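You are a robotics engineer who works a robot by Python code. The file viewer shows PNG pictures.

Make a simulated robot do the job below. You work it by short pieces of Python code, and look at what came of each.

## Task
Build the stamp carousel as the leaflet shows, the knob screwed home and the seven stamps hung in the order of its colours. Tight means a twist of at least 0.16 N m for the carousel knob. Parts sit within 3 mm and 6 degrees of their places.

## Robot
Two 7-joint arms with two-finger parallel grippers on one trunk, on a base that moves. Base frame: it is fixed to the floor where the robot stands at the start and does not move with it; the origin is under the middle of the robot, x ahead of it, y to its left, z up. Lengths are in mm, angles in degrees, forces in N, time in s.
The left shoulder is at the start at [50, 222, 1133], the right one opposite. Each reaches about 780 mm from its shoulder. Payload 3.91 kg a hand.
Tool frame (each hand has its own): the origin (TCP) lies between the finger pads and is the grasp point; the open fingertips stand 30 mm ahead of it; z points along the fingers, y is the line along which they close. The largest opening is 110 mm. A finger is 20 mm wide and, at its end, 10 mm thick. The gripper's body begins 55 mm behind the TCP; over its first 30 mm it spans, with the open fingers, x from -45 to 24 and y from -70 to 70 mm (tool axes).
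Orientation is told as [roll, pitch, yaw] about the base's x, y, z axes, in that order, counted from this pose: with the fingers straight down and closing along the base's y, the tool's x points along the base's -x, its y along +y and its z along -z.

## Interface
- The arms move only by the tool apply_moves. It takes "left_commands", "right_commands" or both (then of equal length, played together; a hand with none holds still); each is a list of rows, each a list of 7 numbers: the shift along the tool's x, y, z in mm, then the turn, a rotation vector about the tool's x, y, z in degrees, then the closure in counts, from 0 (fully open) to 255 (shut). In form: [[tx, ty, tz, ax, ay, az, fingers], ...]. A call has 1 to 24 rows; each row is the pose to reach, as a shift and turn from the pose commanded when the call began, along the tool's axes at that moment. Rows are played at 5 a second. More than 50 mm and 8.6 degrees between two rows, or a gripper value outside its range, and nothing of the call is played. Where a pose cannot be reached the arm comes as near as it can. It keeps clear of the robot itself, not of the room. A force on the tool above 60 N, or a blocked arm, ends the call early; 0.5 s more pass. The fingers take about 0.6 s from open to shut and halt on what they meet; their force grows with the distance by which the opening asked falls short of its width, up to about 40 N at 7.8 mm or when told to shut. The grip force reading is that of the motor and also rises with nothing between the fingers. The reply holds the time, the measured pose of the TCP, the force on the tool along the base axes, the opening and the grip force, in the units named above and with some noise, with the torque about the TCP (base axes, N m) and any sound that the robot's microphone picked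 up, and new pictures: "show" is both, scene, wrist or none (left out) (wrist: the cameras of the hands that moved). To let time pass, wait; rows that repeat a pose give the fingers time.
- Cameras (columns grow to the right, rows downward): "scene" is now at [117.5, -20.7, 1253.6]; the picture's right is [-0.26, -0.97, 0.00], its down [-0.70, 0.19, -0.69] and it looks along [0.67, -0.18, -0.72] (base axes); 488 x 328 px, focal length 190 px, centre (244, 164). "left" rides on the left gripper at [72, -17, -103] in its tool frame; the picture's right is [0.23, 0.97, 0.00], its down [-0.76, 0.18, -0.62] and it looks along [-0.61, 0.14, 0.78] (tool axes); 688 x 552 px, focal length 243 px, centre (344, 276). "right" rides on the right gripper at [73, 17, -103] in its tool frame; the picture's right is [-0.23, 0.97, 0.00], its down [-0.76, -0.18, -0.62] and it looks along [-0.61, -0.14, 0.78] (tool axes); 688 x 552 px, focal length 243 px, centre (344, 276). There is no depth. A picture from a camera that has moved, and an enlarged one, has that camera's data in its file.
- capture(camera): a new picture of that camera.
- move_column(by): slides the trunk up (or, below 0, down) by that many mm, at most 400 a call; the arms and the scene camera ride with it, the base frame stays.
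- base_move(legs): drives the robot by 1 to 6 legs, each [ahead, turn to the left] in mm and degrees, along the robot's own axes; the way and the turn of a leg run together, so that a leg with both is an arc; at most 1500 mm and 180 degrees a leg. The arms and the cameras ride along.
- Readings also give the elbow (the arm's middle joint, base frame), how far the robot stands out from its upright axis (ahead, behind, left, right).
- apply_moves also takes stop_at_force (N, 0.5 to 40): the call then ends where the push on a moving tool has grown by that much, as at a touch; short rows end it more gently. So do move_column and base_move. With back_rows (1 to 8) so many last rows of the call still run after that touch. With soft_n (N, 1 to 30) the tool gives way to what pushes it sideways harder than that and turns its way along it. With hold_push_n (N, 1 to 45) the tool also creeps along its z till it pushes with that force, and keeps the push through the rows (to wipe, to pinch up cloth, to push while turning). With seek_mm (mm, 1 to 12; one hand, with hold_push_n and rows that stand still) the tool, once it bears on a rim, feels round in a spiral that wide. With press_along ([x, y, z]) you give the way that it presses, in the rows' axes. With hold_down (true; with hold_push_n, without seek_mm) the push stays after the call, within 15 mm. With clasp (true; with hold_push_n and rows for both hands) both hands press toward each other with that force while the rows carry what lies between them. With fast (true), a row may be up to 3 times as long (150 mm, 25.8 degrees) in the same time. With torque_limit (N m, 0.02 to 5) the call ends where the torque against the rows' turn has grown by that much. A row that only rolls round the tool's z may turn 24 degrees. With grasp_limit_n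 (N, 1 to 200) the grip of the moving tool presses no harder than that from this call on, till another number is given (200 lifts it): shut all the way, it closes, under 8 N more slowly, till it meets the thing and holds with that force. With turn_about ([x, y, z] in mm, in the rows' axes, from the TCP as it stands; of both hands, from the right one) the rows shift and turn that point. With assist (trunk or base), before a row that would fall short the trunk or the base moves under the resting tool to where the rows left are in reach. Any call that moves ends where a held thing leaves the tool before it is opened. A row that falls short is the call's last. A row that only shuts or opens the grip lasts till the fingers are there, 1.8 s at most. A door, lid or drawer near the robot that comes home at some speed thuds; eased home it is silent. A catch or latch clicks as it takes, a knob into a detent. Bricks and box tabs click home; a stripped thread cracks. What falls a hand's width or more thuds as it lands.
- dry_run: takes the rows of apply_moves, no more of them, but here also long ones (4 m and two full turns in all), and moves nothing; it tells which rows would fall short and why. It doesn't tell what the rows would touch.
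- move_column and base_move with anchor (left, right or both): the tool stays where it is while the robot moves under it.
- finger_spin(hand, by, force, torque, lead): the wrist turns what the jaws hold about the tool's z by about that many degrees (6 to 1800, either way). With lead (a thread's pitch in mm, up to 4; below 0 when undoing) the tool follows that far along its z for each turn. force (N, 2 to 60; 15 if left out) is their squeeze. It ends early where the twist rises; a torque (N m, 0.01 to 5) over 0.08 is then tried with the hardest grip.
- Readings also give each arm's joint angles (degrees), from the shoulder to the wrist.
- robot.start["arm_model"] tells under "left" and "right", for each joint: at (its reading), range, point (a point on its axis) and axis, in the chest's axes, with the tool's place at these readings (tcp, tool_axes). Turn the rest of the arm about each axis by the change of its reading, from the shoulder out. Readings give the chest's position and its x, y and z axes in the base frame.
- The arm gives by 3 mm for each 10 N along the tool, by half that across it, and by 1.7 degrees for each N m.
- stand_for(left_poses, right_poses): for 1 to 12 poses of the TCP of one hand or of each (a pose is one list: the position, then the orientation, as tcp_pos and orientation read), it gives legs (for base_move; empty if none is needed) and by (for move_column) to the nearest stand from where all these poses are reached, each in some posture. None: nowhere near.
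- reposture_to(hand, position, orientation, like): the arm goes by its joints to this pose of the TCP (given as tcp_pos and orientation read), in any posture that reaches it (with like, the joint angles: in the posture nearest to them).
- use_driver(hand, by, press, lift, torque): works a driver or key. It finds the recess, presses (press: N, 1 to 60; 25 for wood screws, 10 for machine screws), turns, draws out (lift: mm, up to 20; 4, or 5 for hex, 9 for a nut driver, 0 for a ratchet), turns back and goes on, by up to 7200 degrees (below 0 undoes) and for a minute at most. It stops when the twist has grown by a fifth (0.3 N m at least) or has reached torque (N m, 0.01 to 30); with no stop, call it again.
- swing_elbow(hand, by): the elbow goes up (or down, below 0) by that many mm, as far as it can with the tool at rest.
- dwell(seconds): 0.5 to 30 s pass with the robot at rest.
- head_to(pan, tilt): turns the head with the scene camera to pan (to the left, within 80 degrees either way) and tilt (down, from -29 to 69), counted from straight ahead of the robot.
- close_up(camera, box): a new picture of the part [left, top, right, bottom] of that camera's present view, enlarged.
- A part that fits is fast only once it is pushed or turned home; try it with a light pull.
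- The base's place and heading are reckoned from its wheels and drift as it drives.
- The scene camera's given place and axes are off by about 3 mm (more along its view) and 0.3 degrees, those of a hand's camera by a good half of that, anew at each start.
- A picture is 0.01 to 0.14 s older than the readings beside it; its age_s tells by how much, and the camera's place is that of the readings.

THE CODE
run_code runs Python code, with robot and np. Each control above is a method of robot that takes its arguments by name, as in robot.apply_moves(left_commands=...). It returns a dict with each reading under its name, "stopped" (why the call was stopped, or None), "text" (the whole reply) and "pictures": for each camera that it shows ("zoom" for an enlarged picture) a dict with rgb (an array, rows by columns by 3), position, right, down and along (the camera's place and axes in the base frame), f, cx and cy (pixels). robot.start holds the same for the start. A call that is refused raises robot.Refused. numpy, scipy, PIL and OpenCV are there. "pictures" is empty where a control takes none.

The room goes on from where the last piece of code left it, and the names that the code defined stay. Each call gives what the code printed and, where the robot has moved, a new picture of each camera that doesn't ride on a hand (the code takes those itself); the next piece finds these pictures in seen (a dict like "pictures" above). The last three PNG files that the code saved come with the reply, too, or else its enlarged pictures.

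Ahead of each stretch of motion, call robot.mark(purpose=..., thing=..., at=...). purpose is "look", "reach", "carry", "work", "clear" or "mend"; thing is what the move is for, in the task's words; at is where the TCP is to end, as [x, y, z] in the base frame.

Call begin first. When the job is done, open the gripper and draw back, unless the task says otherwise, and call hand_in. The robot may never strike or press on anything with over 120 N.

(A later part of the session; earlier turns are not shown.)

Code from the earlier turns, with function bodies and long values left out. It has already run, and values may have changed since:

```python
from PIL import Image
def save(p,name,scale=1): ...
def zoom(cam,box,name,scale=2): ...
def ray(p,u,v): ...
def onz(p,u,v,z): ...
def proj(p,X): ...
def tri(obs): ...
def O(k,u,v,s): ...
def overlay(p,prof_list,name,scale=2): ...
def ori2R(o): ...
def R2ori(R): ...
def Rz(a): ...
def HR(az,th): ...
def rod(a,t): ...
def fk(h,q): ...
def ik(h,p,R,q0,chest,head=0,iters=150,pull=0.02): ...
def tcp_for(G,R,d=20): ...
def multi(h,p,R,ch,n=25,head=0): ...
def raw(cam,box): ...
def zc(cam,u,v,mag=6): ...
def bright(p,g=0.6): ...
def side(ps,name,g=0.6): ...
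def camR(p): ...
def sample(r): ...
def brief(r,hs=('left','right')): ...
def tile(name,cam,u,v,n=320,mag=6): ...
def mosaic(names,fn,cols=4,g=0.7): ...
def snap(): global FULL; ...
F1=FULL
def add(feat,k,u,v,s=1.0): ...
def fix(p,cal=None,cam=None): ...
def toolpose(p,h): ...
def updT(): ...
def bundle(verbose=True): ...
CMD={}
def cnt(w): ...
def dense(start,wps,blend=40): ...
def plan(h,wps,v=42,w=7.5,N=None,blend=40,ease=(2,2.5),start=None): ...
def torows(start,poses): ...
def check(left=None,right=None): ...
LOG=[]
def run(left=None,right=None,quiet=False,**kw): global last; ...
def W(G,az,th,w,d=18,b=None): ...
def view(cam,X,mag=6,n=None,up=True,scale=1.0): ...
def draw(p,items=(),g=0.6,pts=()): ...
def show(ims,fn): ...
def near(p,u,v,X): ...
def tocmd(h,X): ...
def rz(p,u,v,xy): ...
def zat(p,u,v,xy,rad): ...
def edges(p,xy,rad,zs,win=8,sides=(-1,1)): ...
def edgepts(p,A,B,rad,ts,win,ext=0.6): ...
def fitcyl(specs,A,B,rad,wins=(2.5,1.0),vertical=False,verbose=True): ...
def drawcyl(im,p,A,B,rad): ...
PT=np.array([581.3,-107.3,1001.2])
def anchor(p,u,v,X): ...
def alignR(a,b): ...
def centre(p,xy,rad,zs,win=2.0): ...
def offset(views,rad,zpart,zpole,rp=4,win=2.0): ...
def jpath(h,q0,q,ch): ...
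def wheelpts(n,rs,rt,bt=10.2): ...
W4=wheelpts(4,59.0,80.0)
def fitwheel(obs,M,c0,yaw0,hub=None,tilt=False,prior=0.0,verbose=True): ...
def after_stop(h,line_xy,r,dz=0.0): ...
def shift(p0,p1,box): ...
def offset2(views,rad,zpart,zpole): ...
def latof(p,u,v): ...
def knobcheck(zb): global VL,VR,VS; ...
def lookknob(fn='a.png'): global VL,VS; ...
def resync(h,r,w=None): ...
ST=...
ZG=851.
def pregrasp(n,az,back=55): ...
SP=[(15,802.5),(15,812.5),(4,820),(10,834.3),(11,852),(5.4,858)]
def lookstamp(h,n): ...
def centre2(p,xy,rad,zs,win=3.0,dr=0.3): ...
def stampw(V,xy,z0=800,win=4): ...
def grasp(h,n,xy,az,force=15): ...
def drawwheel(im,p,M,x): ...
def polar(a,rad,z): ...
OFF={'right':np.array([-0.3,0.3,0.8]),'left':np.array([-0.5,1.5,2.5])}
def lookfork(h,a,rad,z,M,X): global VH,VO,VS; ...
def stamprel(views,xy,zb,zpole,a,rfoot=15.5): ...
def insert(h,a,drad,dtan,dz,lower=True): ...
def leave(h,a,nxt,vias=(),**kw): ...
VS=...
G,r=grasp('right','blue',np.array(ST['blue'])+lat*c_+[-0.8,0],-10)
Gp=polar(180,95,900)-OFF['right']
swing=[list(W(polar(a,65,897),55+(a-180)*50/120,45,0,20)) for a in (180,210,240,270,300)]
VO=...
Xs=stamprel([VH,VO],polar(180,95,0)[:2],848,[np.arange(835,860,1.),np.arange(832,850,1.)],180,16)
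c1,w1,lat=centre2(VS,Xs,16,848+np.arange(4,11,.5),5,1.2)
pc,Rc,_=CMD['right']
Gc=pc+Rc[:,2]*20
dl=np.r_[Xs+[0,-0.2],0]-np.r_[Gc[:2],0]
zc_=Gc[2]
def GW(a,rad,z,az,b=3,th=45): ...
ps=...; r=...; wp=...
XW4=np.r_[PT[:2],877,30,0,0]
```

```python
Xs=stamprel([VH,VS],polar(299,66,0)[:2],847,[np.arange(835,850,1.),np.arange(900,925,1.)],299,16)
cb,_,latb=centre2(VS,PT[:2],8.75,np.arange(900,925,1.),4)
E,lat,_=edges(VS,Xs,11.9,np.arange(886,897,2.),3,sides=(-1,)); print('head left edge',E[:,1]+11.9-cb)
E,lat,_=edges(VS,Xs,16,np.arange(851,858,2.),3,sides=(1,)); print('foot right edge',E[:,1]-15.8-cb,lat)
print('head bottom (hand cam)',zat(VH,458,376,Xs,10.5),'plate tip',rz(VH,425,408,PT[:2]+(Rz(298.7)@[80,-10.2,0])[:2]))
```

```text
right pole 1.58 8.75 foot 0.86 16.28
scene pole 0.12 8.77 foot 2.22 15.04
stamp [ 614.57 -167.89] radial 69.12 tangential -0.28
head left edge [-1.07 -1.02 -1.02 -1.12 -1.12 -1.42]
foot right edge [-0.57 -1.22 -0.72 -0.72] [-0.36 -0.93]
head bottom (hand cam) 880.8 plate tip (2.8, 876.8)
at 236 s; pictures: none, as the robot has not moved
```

```python
def seat(h,a,drad,dz):
    e=np.array([np.cos(np.radians(a)),np.sin(np.radians(a)),0]); pc,Rc,_=CMD[h]; e0=LOG[-1][1]
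    ps=plan(h,[(pc-e*drad-[0,0,1],Rc,255,1.5),(pc-e*drad-[0,0,dz],Rc,255)],v=2.5,ease=(1,1)); r=run(**{h:ps},stop_at_force=3)
    if r['stopped']: CMD[h][0]=np.array(r[h+'_tcp_pos'])-e0
    return r
def radial(a,r0,zb,rh=11.9,rf=15.8,zpole=np.arange(900,925,1.)):
    cb,_,latb=centre2(VS,PT[:2],8.75,zpole,4); X=polar(a,r0,0)[:2]
    E,lat,_=edges(VS,X,rh,zb+np.arange(40,50,2.),3,sides=(-1,)); E2,lat,_=edges(VS,X,rf,zb+np.arange(4,11,2.),3,sides=(1,))
    e=np.array([np.cos(np.radians(a)),np.sin(np.radians(a))]); k=e@lat
    print('radial by head',r0+(E[:,1]+rh-cb)/k,'by foot',r0+(E2[:,1]-rf-cb)/k)
robot.mark(purpose='carry',thing='blue stamp',at=tcp_for(polar(299,64,895),HR(105,45),20).tolist())
r=seat('right',299,4.2,4.2)
XW4[3]=28.7
lookfork('right',300,66,878,W4,XW4); radial(298.7,64,843)
```

```text
err right [0.15 0.19 1.86] [ 0.06  0.16 -0.06]
t 237.1 stopped None chest [117.4, 0.2, 1127.0]
  right [616.8, -173.4, 909.5] [0.2, -45.1, 104.8] F [-0.2, 0.4, 0.3] M [-0.01, 0.02, 0.02] w 22.7 g 11.7 q [81.3, 44.7, -92.1, 71.9, 132.5, -74.3, -88.0]
  | right joints allow a turn about the tool's z of: [270.0, -90.0]
radial by head [62.37 62.29 62.44 61.37 59.9 ] by foot [61.98 62.52 61.98 62.06]
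at 237 s; pictures: scene, a.png, b.png
```

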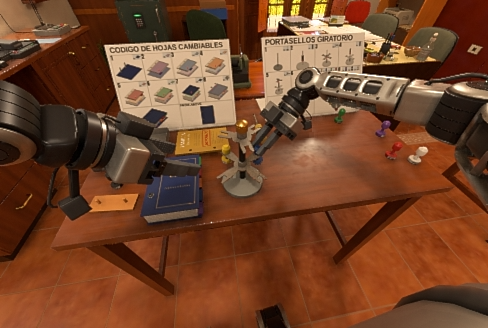

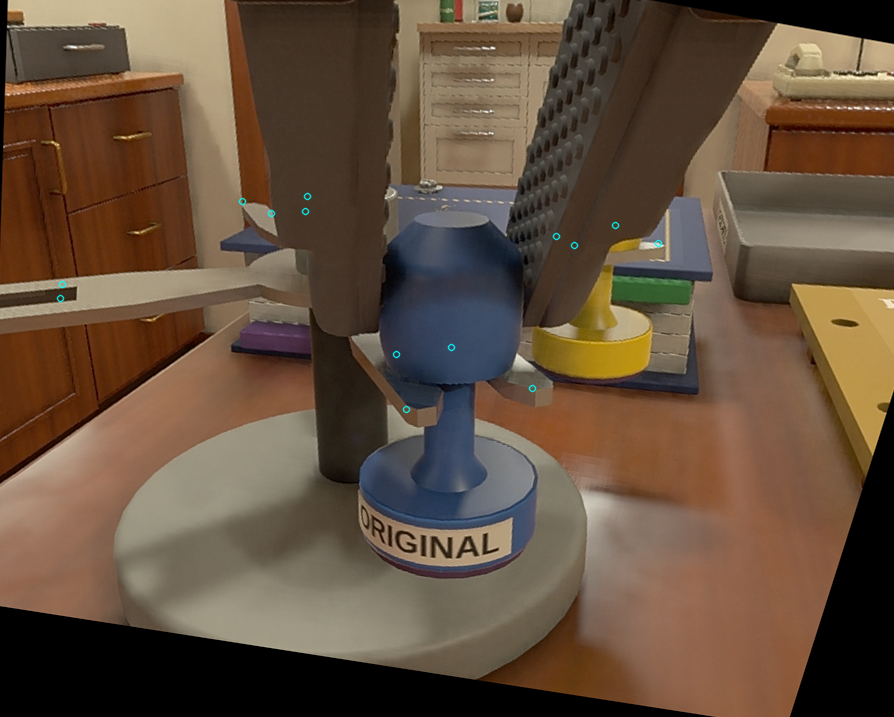

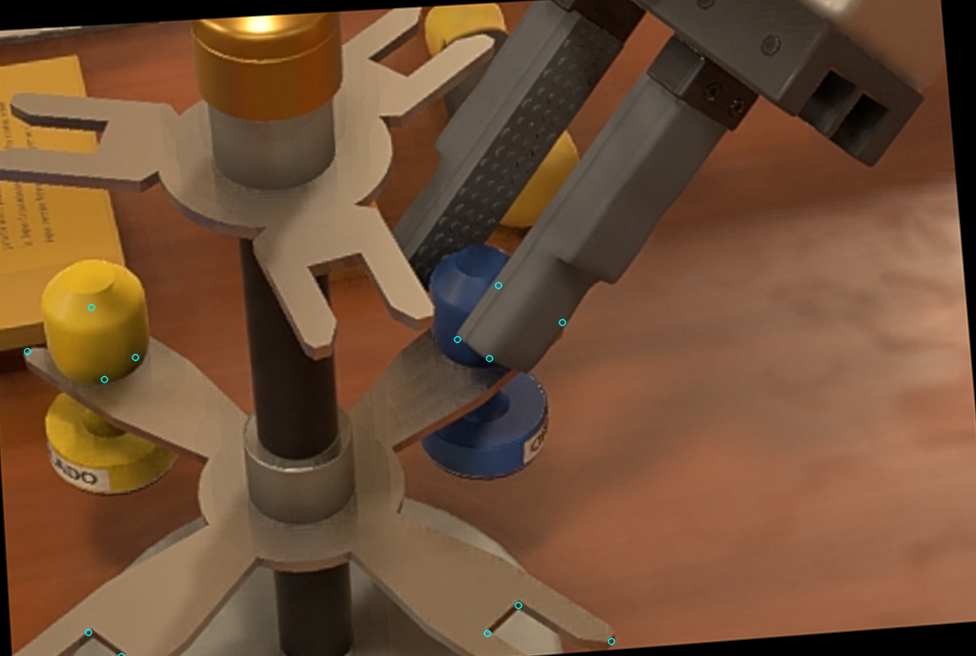

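```python
Sf=fix(F1['scene']); b1,b2=onz(Sf,264.5,121.5,803),onz(Sf,360.5,112,803); print('leaflet foot',b1,b2)
ST['green']=[783.0,-568.3]
nrm=np.array([-(b2-b1)[1],(b2-b1)[0]]); nrm/=np.linalg.norm(nrm); print('green to leaflet foot',(b1[:2]-ST['green'])@nrm,nrm)
AZG=-25
ps=leave('right',299,pregrasp('green',AZG),[W([690,-400,950],30,45,44,20,b=100)],w=7.8)
if check(right=ps+[list(W(np.r_[ST['green'],ZG],AZG,45,44,20))]):
    robot.mark(purpose='reach',thing='green stamp',at=tcp_for(np.r_[ST['green'],ZG],HR(AZG,45),20).tolist())
    r=run(right=ps)
    V=view('right',np.r_[ST['green'],830],3.6); c_,lat,_=stampw(V,ST['green'])
    VS=view('scene',np.r_[PT[:2],877],4.2,scale=2); VL=view('left',np.r_[PT[:2],877],3.5)
    show([draw(V,[(ST['green'],SP)],g=0.7),drawwheel(draw(VL,g=0.8),VL,W4,XW4)],'a.png'); show([drawwheel(draw(VS,g=0.9),VS,W4,XW4)],'b.png')
    save(FULL['right'],'c.png',1.5)
```

```text
leaflet foot [ 867.47 -277.83  803.  ] [ 825.34 -711.9   803.  ]
green to leaflet foot 56.014242698404885 [ 1.  -0.1]
24 [[613.0, -160.0, 894.0], [613.0, -160.0, 894.0], [614.0, -165.0, 898.0], [619.0, -181.0, 909.0], [626.0, -209.0, 923.0], [631.0, -220.0, 926.0], [638.0, -239.0, 929.0], [644.0, -258.0, 931.0], [651.0, -277.0, 934.0], [658.0, -297.0, 937.0], [665.0, -317.0, 939.0], [671.0, -336.0, 940.0], [678.0, -355.0, 941.0], [684.0, -374.0, 941.0], [690.0, -392.0, 939.0], [698.0, -415.0, 936.0], [706.0, -438.0, 932.0], [714.0, -459.0, 926.0], [722.0, -480.0, 918.0], [730.0, -501.0, 910.0], [737.0, -521.0, 902.0], [743.0, -538.0, 895.0], [747.0, -548.0, 891.0], [748.0, -552.0, 890.0]]
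dry: every row is in reach
  err right [-2.54 -0.51  1.27] [-0.02 -0.21 -0.23]
t 242.2 stopped None chest [119.4, -0.0, 1137.8]
  right [732.4, -546.4, 905.3] [0.1, -45.2, -25.3] F [-0.4, 0.2, -0.6] M [0.0, 0.0, 0.02] w 43.2 g 0.0 q [86.4, 59.6, -105.8, 60.3, 66.3, -34.6, 45.1]
  | right joints allow a turn about the tool's z of: [130.0, -220.0]
right foot [ 0.74 15.76] neck [0.88 4.26] head [ 0.74 11.74]
at 242 s; pictures: scene, a.png, b.png, c.png
```

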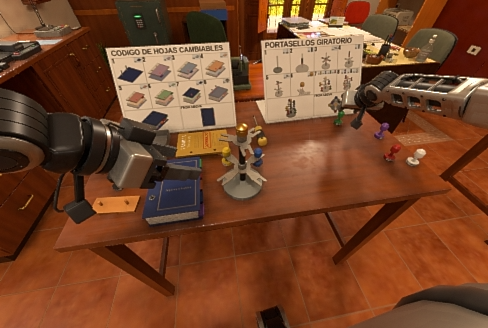

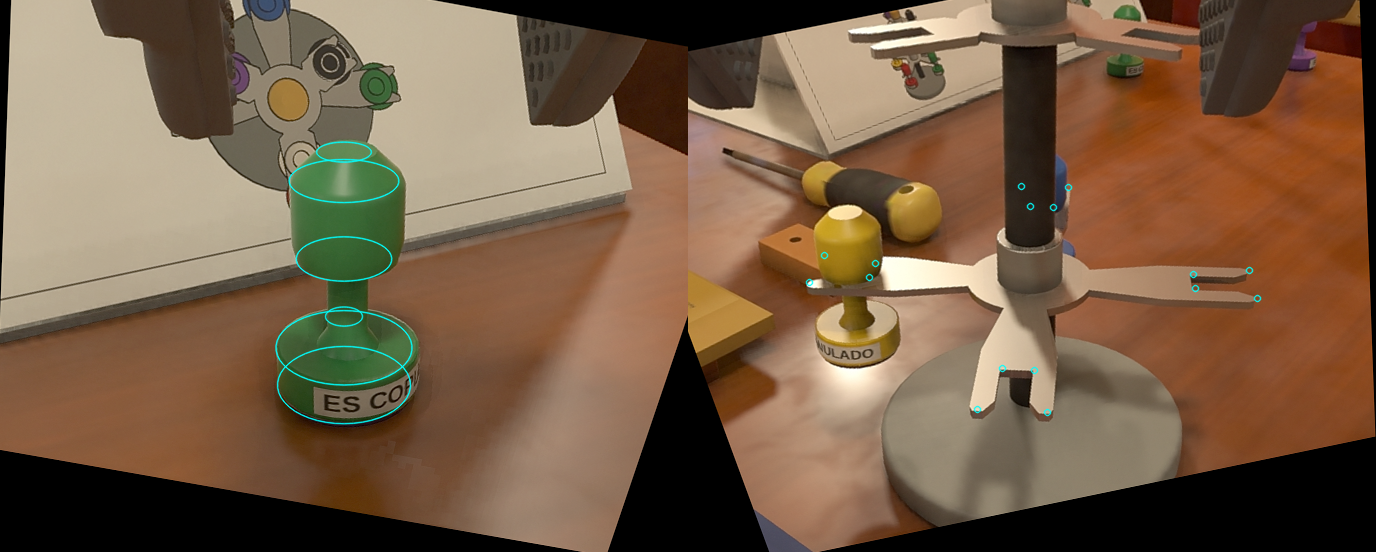

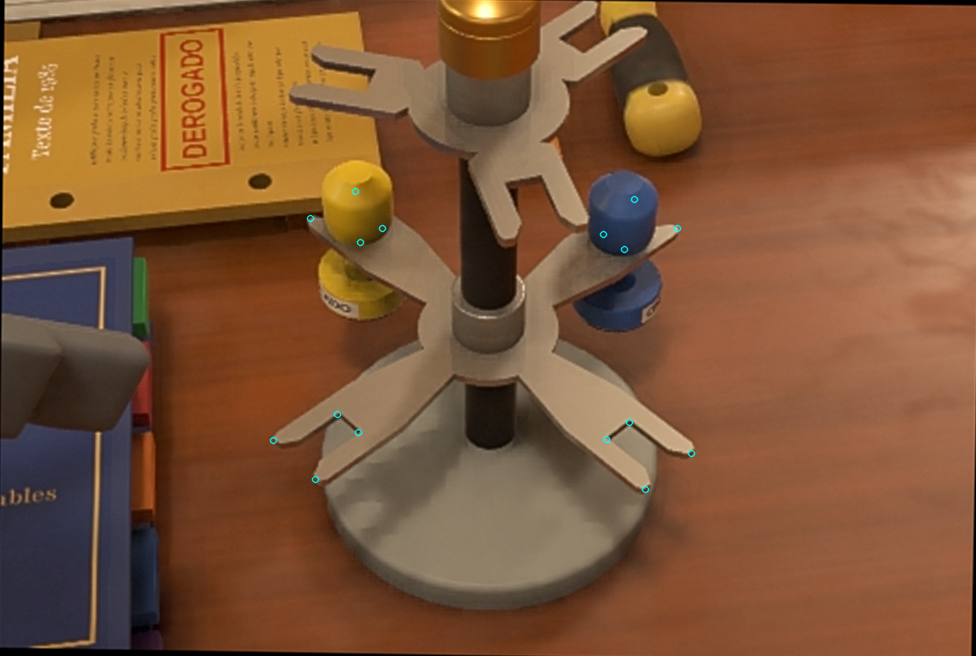

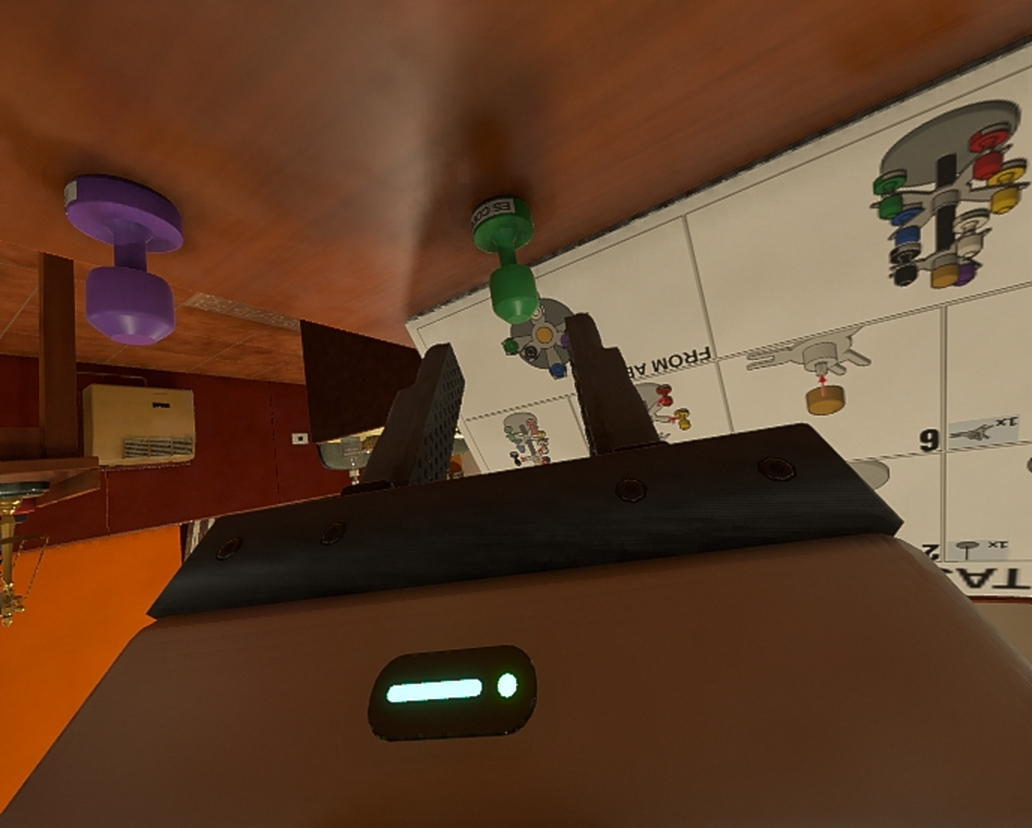

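```python
p=zc('right',362,225,6); Image.fromarray(bright(p,0.7)['rgb'][::-1,::-1]).resize((1376,1104),Image.LANCZOS).save('a.png')
p=raw('right',[560,55,688,200]); Image.fromarray(bright(p,0.7)['rgb'][::-1,::-1]).resize((1032,828),Image.LANCZOS).save('b.png')
```

```text
at 242 s; pictures: a.png, b.png
```

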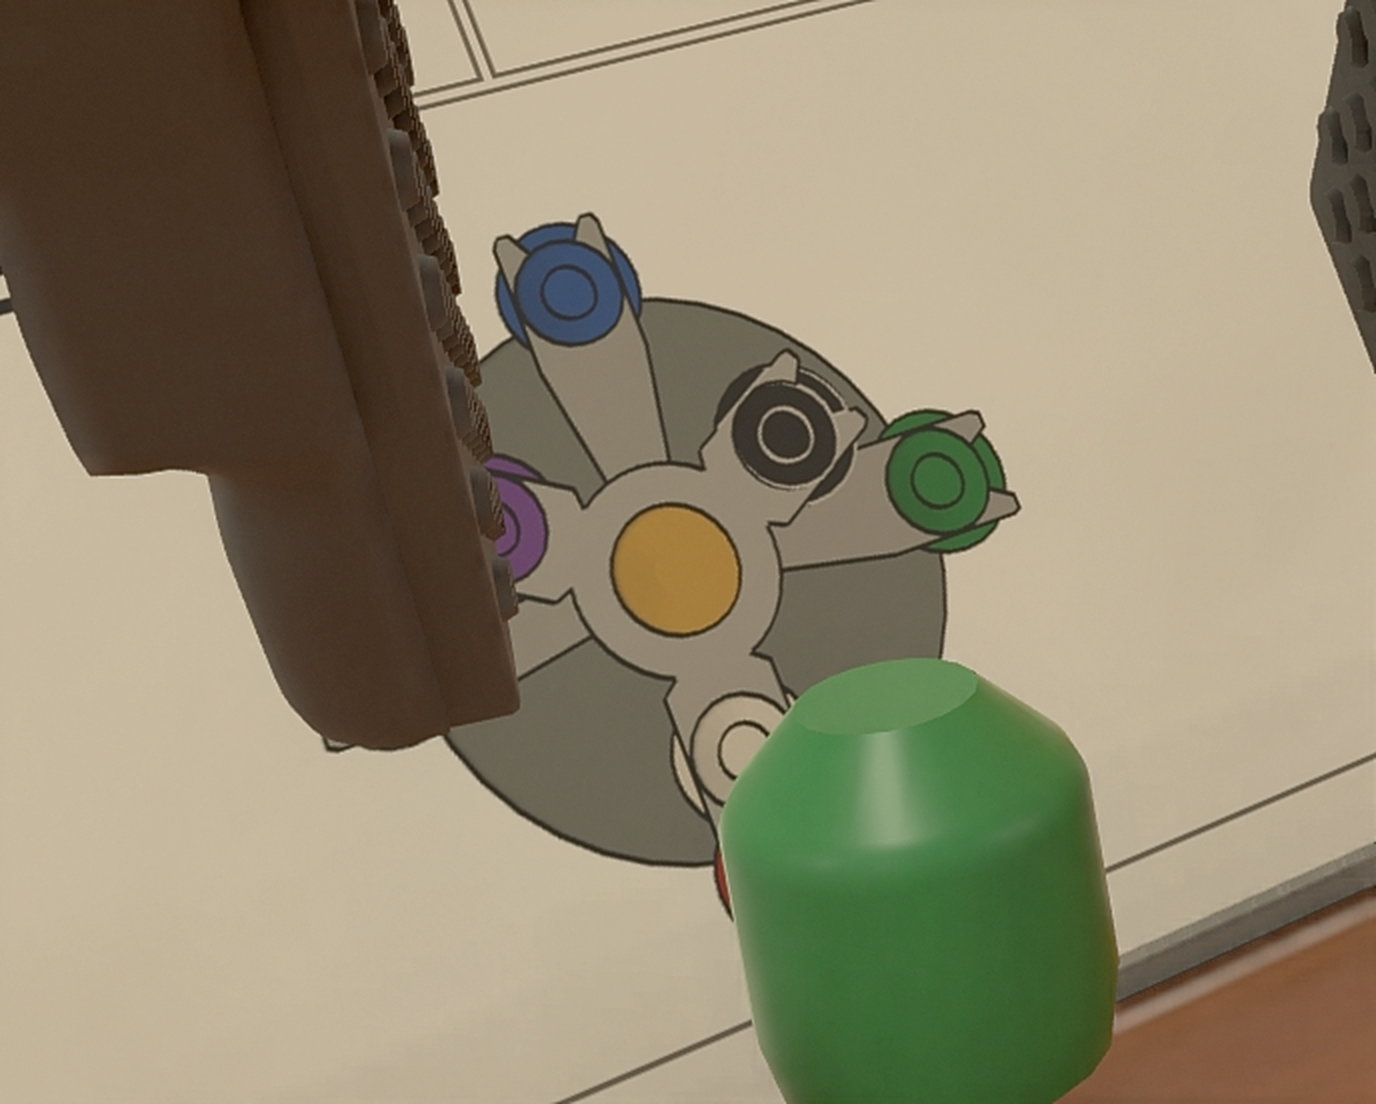

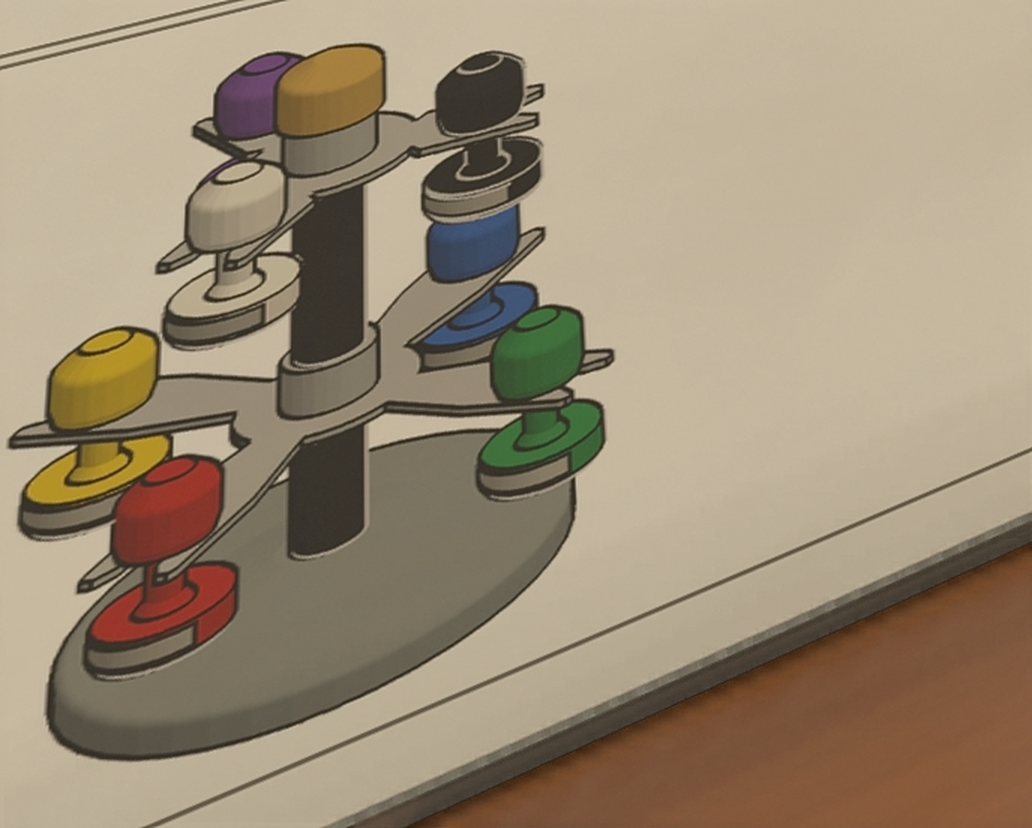

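```python
fw=np.array([-lat[1],lat[0]]); xy=np.array(ST['green'])+lat*c_+fw*2.3; print(xy)
G,r=grasp('right','green',xy,AZG)
Vg=view('right',np.r_[xy,830],3); show([draw(Vg,g=0.7)],'c.png')
A4=208.7
Gp=polar(A4,96,899.5)-OFF['right']
ps=plan('right',[W(G+[-10,4,65],AZG+4,45,0,20,b=45),W([570,-370,935],30,45,0,20,b=110),W(Gp+[-4,-45,8],50,45,0,20,b=40),W(Gp,50,45,0,20)],ease=(3,3.5),v=42,w=7.8)
print(len(ps)); print([(p+R[:,2]*20).round(0).tolist() for p,R,g in ps])
swing=[list(W(polar(a,65,897),50+(a-A4)*55/90,45,0,20)) for a in (A4,240,270,300)]
if 21<r['right_gripper_width']<25 and check(right=ps[::2]+[ps[-1]]+swing):
    robot.mark(purpose='carry',thing='green stamp',at=tcp_for(polar(A4,64,897),HR(50,45),20).tolist())
    r=run(right=ps)
    lookfork('right',A4,80,878,W4,XW4)
    print(toolpose(FULL['right'],'right')[0]-CMD['right'][0])
    VO=view('left',polar(A4,60,870),5); show([draw(Vg,g=0.7),drawwheel(draw(VO,g=0.8),VO,W4,XW4)],'c.png')
    Xs=stamprel([VH,VO],polar(A4,96,0)[:2],848,[np.arange(835,860,1.),np.arange(900,925,1.)],A4,15.8)
    print('head bottom by grip',toolpose(FULL['right'],'right')[0][2]-14.14-17.2)
```

```text
[ 784.62 -570.1 ]
  err right [-2.3  -2.21  2.24] [-0.02  0.12  0.03]
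t 245.2 stopped None chest [119.4, 0.1, 1137.8]
  right [772.9, -565.5, 865.9] [-0.1, -44.9, -24.9] F [-0.1, 0.3, -0.2] M [0.0, 0.0, 0.0] w 22.3 g 11.7 q [75.9, 42.9, -97.3, 27.2, 88.0, -29.1, 16.8]
  | right joints allow a turn about the tool's z of: [150.0, -190.0]
18
[[787.0, -569.0, 856.0], [784.0, -568.0, 876.0], [773.0, -560.0, 905.0], [755.0, -543.0, 916.0], [728.0, -518.0, 920.0], [699.0, -490.0, 922.0], [669.0, -462.0, 925.0], [640.0, -434.0, 928.0], [613.0, -406.0, 930.0], [590.0, -379.0, 930.0], [567.0, -347.0, 928.0], [546.0, -313.0, 925.0], [528.0, -276.0, 920.0], [512.0, -240.0, 913.0], [498.0, -204.0, 907.0], [495.0, -176.0, 903.0], [497.0, -159.0, 900.0], [497.0, -154.0, 899.0]]
dry: every row is in reach
  err right [-0.2  -0.37 -1.34] [-0.12  0.01  0.03]
t 249.3 stopped None chest [118.3, -0.7, 1140.7]
  right [488.1, -164.9, 911.5] [-0.1, -44.9, 50.1] F [0.5, 0.7, -0.6] M [0.04, 0.04, 0.02] w 22.3 g 11.9 q [80.9, 75.9, -103.9, 136.3, 54.8, -33.1, 23.3]
  | right joints allow a turn about the tool's z of: [150.0, -210.0]
[ 0.64 -1.45 -1.36]
right pole 2.38 8.75 foot -0.08 15.82
left pole -0.78 8.73 foot 2.38 15.74
stamp [ 495.08 -155.13] radial 98.59 tangential 0.55
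head bottom by grip 880.1373519410962
at 249 s; pictures: scene, a.png, b.png, c.png
```

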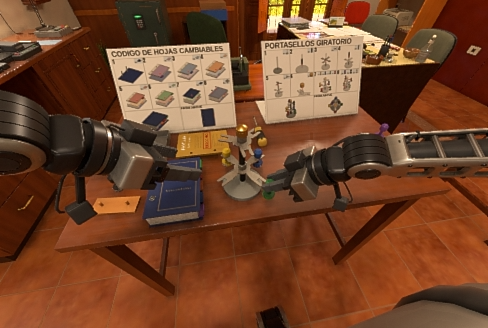

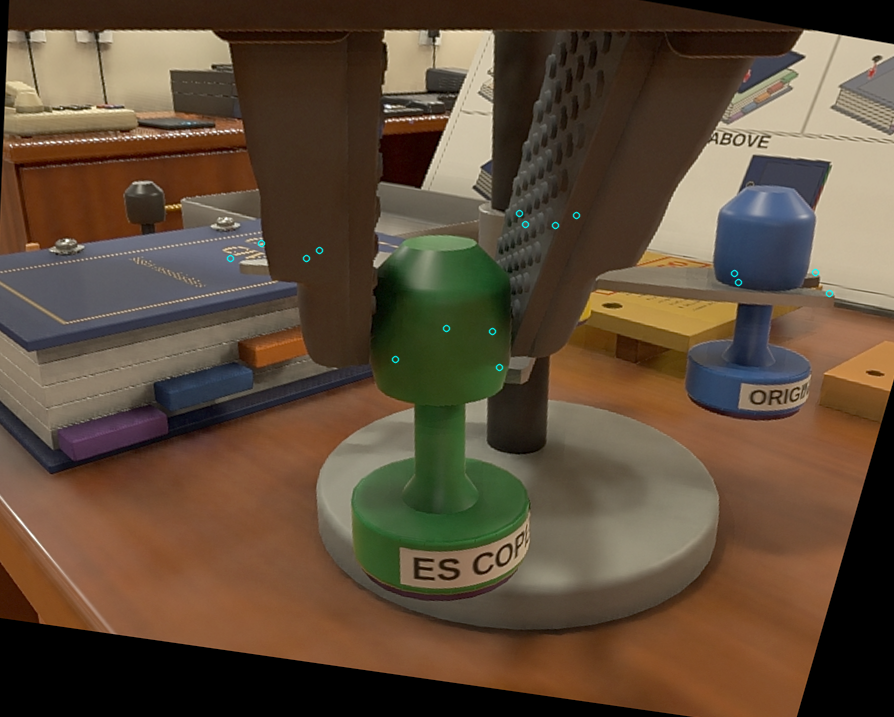

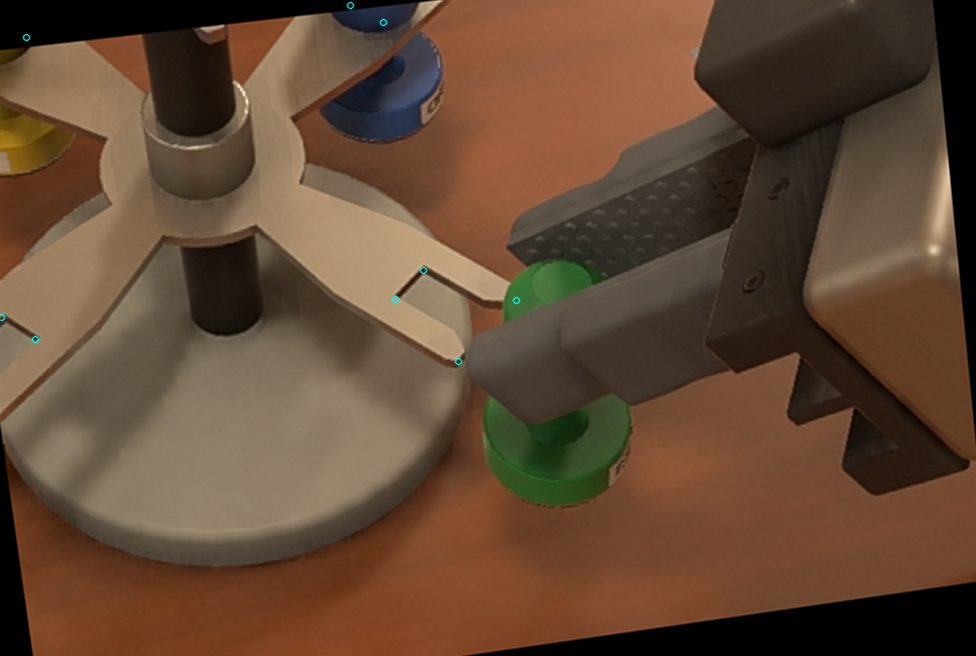

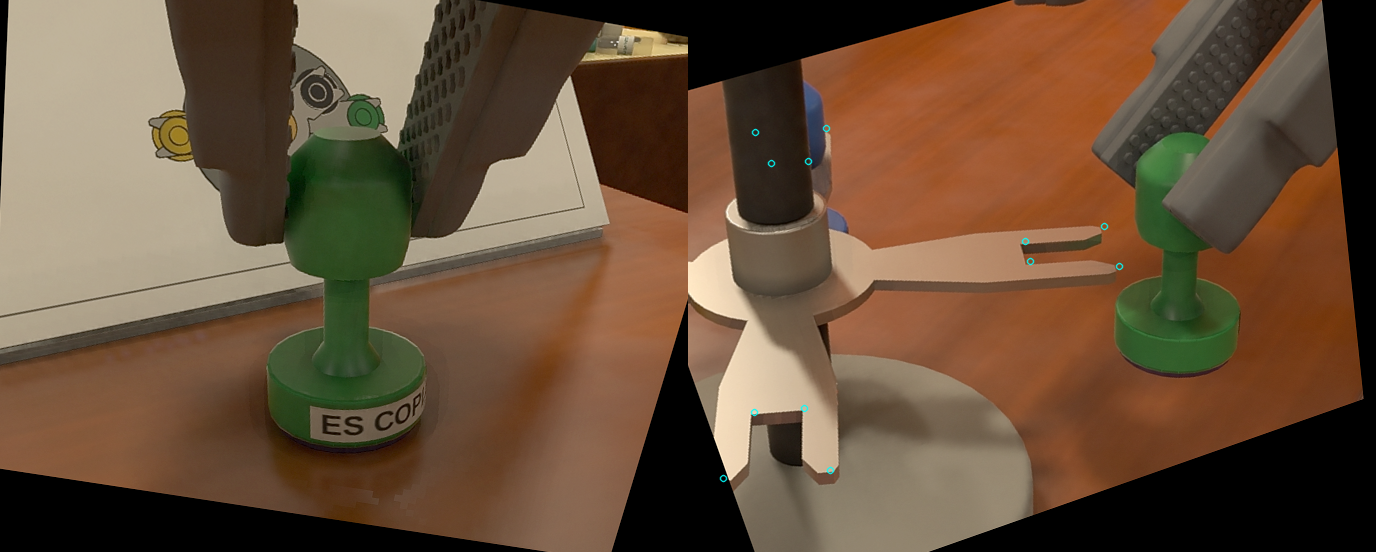

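```python
hb=zat(VH,440,406,Xs,10.5); print('head bottom (hand cam)',hb,'left cam',zat(VO,1180-688,252,Xs,10.5))
pc,Rc,_=CMD['right']; Gc=pc+Rc[:,2]*20; dl=np.r_[Xs,0]-np.r_[Gc[:2],0]; print(dl); zc_=Gc[2]+(881-hb)
ps=plan('right',[GW(A4,88,zc_,50),GW(A4,66.5,zc_-1,50,b=2)],v=5,ease=(1,1))
r=run(right=ps,stop_at_force=3)
if not r['stopped']:
    robot.mark(purpose='work',thing='four-arm wheel',at=tcp_for(polar(300,64,895),HR(100,45),20).tolist())
    dl0=dl.copy(); wp=[]
    for a in np.linspace(A4,301,19)[1:]:
        f=(a-A4)/(301-A4); dl=Rz(50*f)@dl0; wp.append(GW(a,66.5-f,zc_-1,50+50*f,b=0))
    ps=plan('right',wp,v=12,ease=(2,2)); print(len(ps))
    r=run(right=ps)
XW4[3]=30
lookfork('right',300,66,878,W4,XW4); radial(300,66,846,11.8,15.8)
```

```text
head bottom (hand cam) 880.5 left cam 879.4
[-2.31 -1.43  0.  ]
  err right [0.31 0.54 0.76] [-0.24  0.02  0.06]
t 251.4 stopped None chest [118.2, -0.8, 1140.7]
  right [516.5, -148.1, 913.1] [-0.2, -44.8, 50.2] F [1.0, 0.4, -0.8] M [-0.02, -0.02, 0.0] w 22.3 g 11.6 q [81.4, 69.2, -102.0, 131.2, 56.3, -34.5, 24.8]
  | right joints allow a turn about the tool's z of: [150.0, -230.0]
12
  err right [-0.58 -0.82 -0.04] [ 0.2   0.03 -0.1 ]
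t 254.3 stopped None chest [118.2, -0.8, 1140.5]
  right [617.3, -175.5, 912.3] [0.0, -45.2, 99.9] F [-1.0, 0.0, -1.4] M [-0.05, -0.01, 0.0] w 22.3 g 12.3 q [81.4, 46.8, -94.2, 75.0, 133.1, -68.7, -85.1]
  | right joints allow a turn about the tool's z of: [270.0, -90.0]
radial by head [64.27 64.27 64.27 64.12 64.04] by foot [63.8  63.64 63.48 63.64]
at 254 s; pictures: scene, a.png, b.png
```

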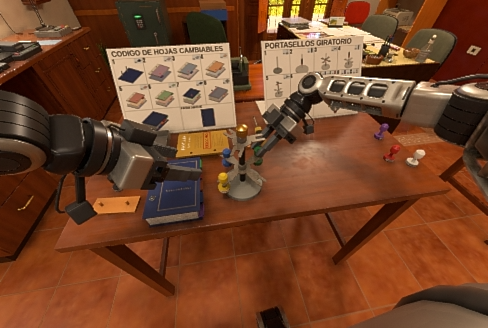

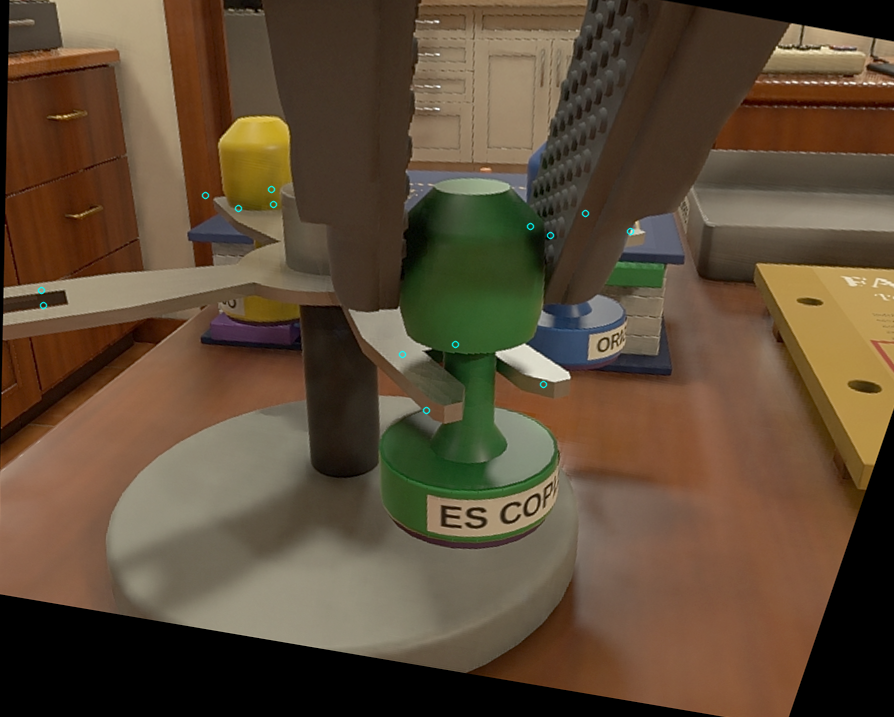

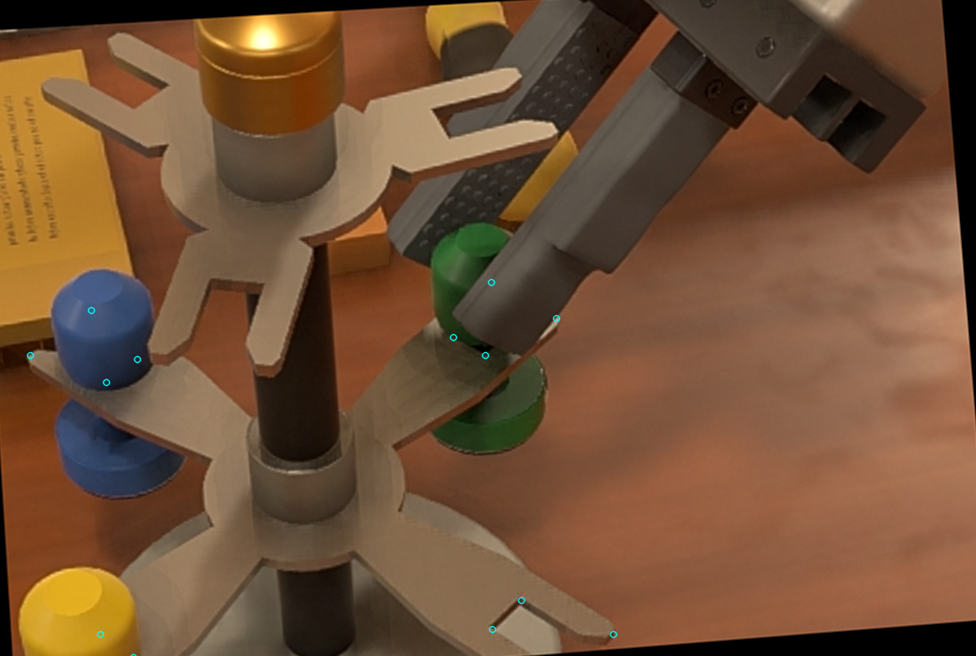

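```python
Xs=polar(301,64,0)[:2]; hb=zat(VH,472,354,Xs,10.5); print('head bottom',hb)
robot.mark(purpose='carry',thing='green stamp',at=tcp_for(polar(301,64,895),HR(100,45),20).tolist())
pc,Rc,_=CMD['right']; e0=LOG[-1][1]
r=run(right=[[pc-[0,0,z],Rc,255] for z in (1.5,3.2,4.6)],stop_at_force=3)
if r['stopped']: CMD['right'][0]=np.array(r['right_tcp_pos'])-e0
AZ=20
ps=leave('right',301,pregrasp('red',AZ),[W([560,-440,945],50,45,44,20,b=100)],w=7.8)
if check(right=ps+[list(W(np.r_[ST['red'],ZG],AZ,45,44,20))]):
    robot.mark(purpose='reach',thing='red stamp',at=tcp_for(np.r_[ST['red'],ZG],HR(AZ,45),20).tolist())
    r=run(right=ps)
    V=view('right',np.r_[ST['red'],830],3.6); c_,lat,_=stampw(V,ST['red'])
    VS=view('scene',np.r_[PT[:2],900],3.6,scale=2); VL=view('left',np.r_[PT[:2],900],3)
    show([draw(V,[(ST['red'],SP)],g=0.7),drawwheel(draw(VL,g=0.8),VL,W4,XW4)],'a.png'); show([drawwheel(draw(VS,g=0.9),VS,W4,XW4)],'b.png')
    print(centre2(VS,PT[:2],13.8,np.arange(992,1004,1.),4),centre2(VL,PT[:2],8.75,np.arange(905,950,1.),4),centre2(VS,PT[:2],59,np.arange(803,810,1.),4,1))
```

```text
head bottom 882.3
  err right [-0.18 -0.62 -1.34] [ 0.2   0.03 -0.1 ]
t 255.4 stopped None chest [118.3, -0.7, 1140.5]
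  right [617.7, -175.3, 906.4] [0.0, -45.2, 99.9] F [0.1, 0.7, -0.1] M [-0.01, -0.02, -0.01] w 22.3 g 12.1 q [80.8, 46.6, -94.0, 74.5, 133.0, -68.5, -85.6]
  | right joints allow a turn about the tool's z of: [270.0, -90.0]
18 [[615.0, -161.0, 894.0], [615.0, -161.0, 894.0], [616.0, -166.0, 898.0], [619.0, -183.0, 910.0], [619.0, -212.0, 923.0], [613.0, -239.0, 927.0], [604.0, -275.0, 930.0], [594.0, -310.0, 933.0], [585.0, -346.0, 937.0], [576.0, -381.0, 938.0], [568.0, -415.0, 938.0], [559.0, -451.0, 935.0], [550.0, -491.0, 928.0], [542.0, -530.0, 919.0], [533.0, -570.0, 907.0], [527.0, -602.0, 898.0], [522.0, -622.0, 892.0], [521.0, -629.0, 890.0]]
dry: every row is in reach
  err right [-3.17 -1.46  1.87] [ 0.1   0.14 -0.06]
t 259.9 stopped None chest [120.1, 0.4, 1135.8]
  right [504.5, -634.9, 905.9] [0.2, -44.9, 19.8] F [-0.4, 0.4, 0.4] M [-0.02, 0.02, 0.02] w 43.7 g 0.0 q [72.8, 95.4, -96.0, 65.6, 148.9, -49.4, -77.4]
  | right joints allow a turn about the tool's z of: [250.0, -90.0]
right foot [ 2.62 15.92] neck [2.52 4.4 ] head [ 2.54 11.86]
(np.float64(0.4000000000000039), np.float64(13.819999999999993), array([-0.24, -0.97])) (np.float64(-0.7999999999999972), np.float64(8.709999999999994), array([-0.84, -0.54])) (np.float64(0.7000000000000046), np.float64(60.00000000000031), array([-0.24, -0.97]))
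at 260 s; pictures: scene, a.png, b.png
```

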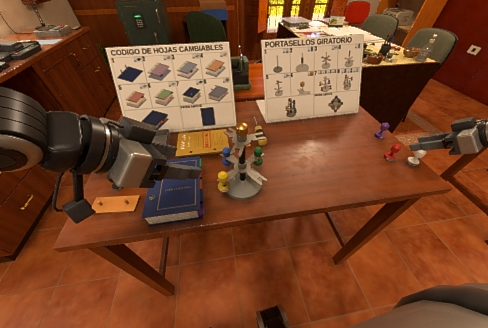

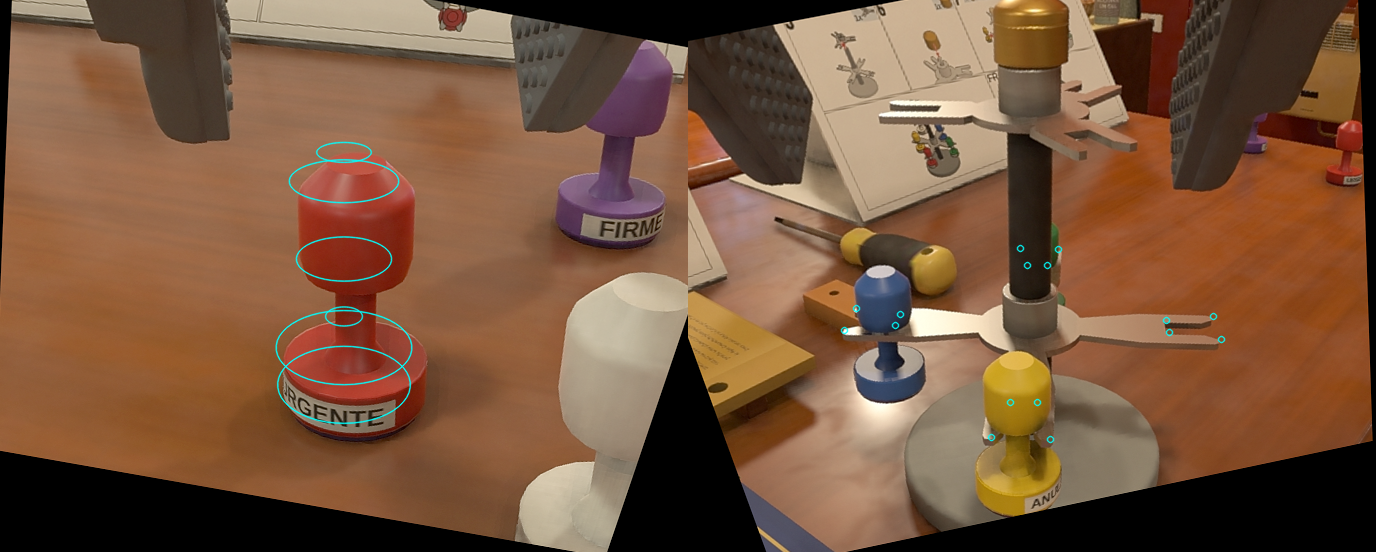

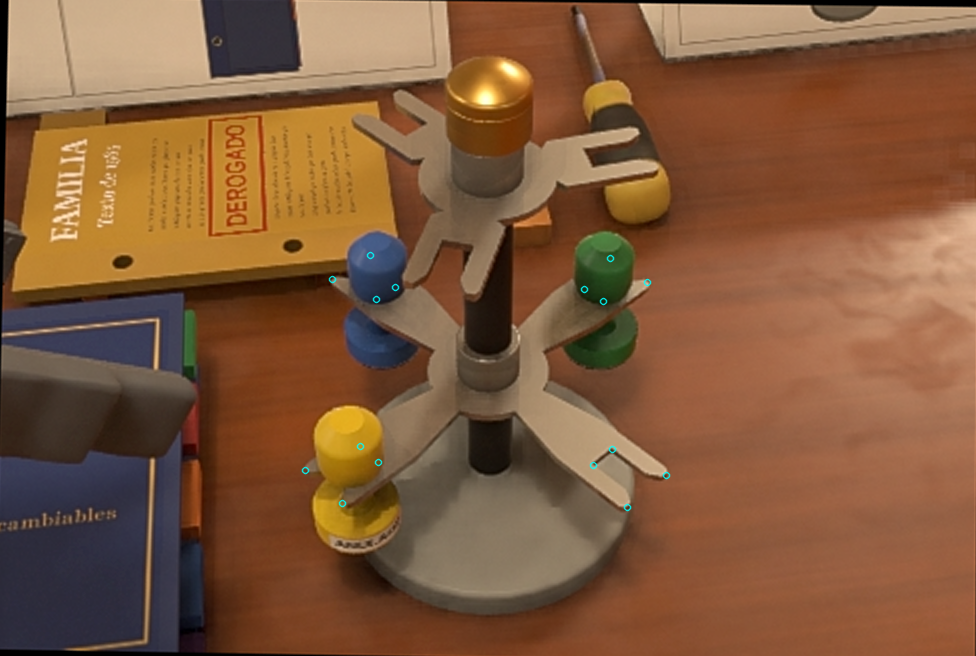

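```python
xy=np.array(ST['red'])+lat*c_; print(xy,'foot bottom',zat(V,355,441,xy,15),'top',zat(V,356,165,xy,0))
ZG=849.2
G,r=grasp('right','red',xy,AZ); ZG=851.
Vg=view('right',np.r_[xy,830],3)
A4=210.7; XW4[3]=30.7
Gp=polar(A4,96,899.5)-OFF['right']
ps=plan('right',[W(G+[-2,6,70],AZ+3,45,0,20,b=45),W([512,-380,932],42,45,0,20,b=110),W(Gp+[-4,-45,8],50,45,0,20,b=40),W(Gp,50,45,0,20)],ease=(3,3.5),v=42,w=7.8)
print(len(ps))
if 21<r['right_gripper_width']<25 and check(right=ps):
    robot.mark(purpose='carry',thing='red stamp',at=tcp_for(polar(A4,64,895),HR(50,45),20).tolist())
    r=run(right=ps)
    lookfork('right',A4,80,878,W4,XW4)
    print(toolpose(FULL['right'],'right')[0]-CMD['right'][0])
    VO=view('left',polar(A4,60,870),5); show([draw(Vg,g=0.7),drawwheel(draw(VO,g=0.8),VO,W4,XW4)],'c.png')
    Xs=stamprel([VH,VO],polar(A4,96,0)[:2],848,[np.arange(835,860,1.),np.arange(900,925,1.)],A4,15.8)
```

```text
[ 558.15 -617.76] foot bottom 797.6 top 855.2
  err right [-2.28  0.1   0.34] [-0.27 -0.1  -0.18]
t 263.0 stopped None chest [120.1, 0.4, 1135.8]
  right [545.2, -620.3, 863.1] [-0.4, -45.0, 20.1] F [0.1, -0.2, 0.2] M [0.0, 0.01, 0.01] w 22.5 g 12.1 q [69.0, 86.5, -98.6, 59.7, 156.1, -43.9, -82.0]
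  | right joints allow a turn about the tool's z of: [250.0, -90.0]
16
dry: every row is in reach
  err right [-2.06  0.05 -0.24] [ 0.08 -0.06 -0.4 ]
t 267.2 stopped None chest [119.3, 0.4, 1137.2]
  right [487.9, -167.4, 912.6] [0.0, -45.1, 49.6] F [0.4, -0.3, -0.2] M [0.01, 0.0, 0.01] w 22.5 g 11.6 q [65.9, 77.1, -86.9, 136.4, 58.0, -36.2, 18.8]
  | right joints allow a turn about the tool's z of: [160.0, -210.0]
[-0.73 -0.25 -0.11]
right pole 0.42 8.79 foot 0.4 16.1
left pole -0.86 8.73 foot 4.6 15.86
stamp [ 495.03 -160.23] radial 101.21 tangential 1.47
at 267 s; pictures: scene, a.png, b.png, c.png
```

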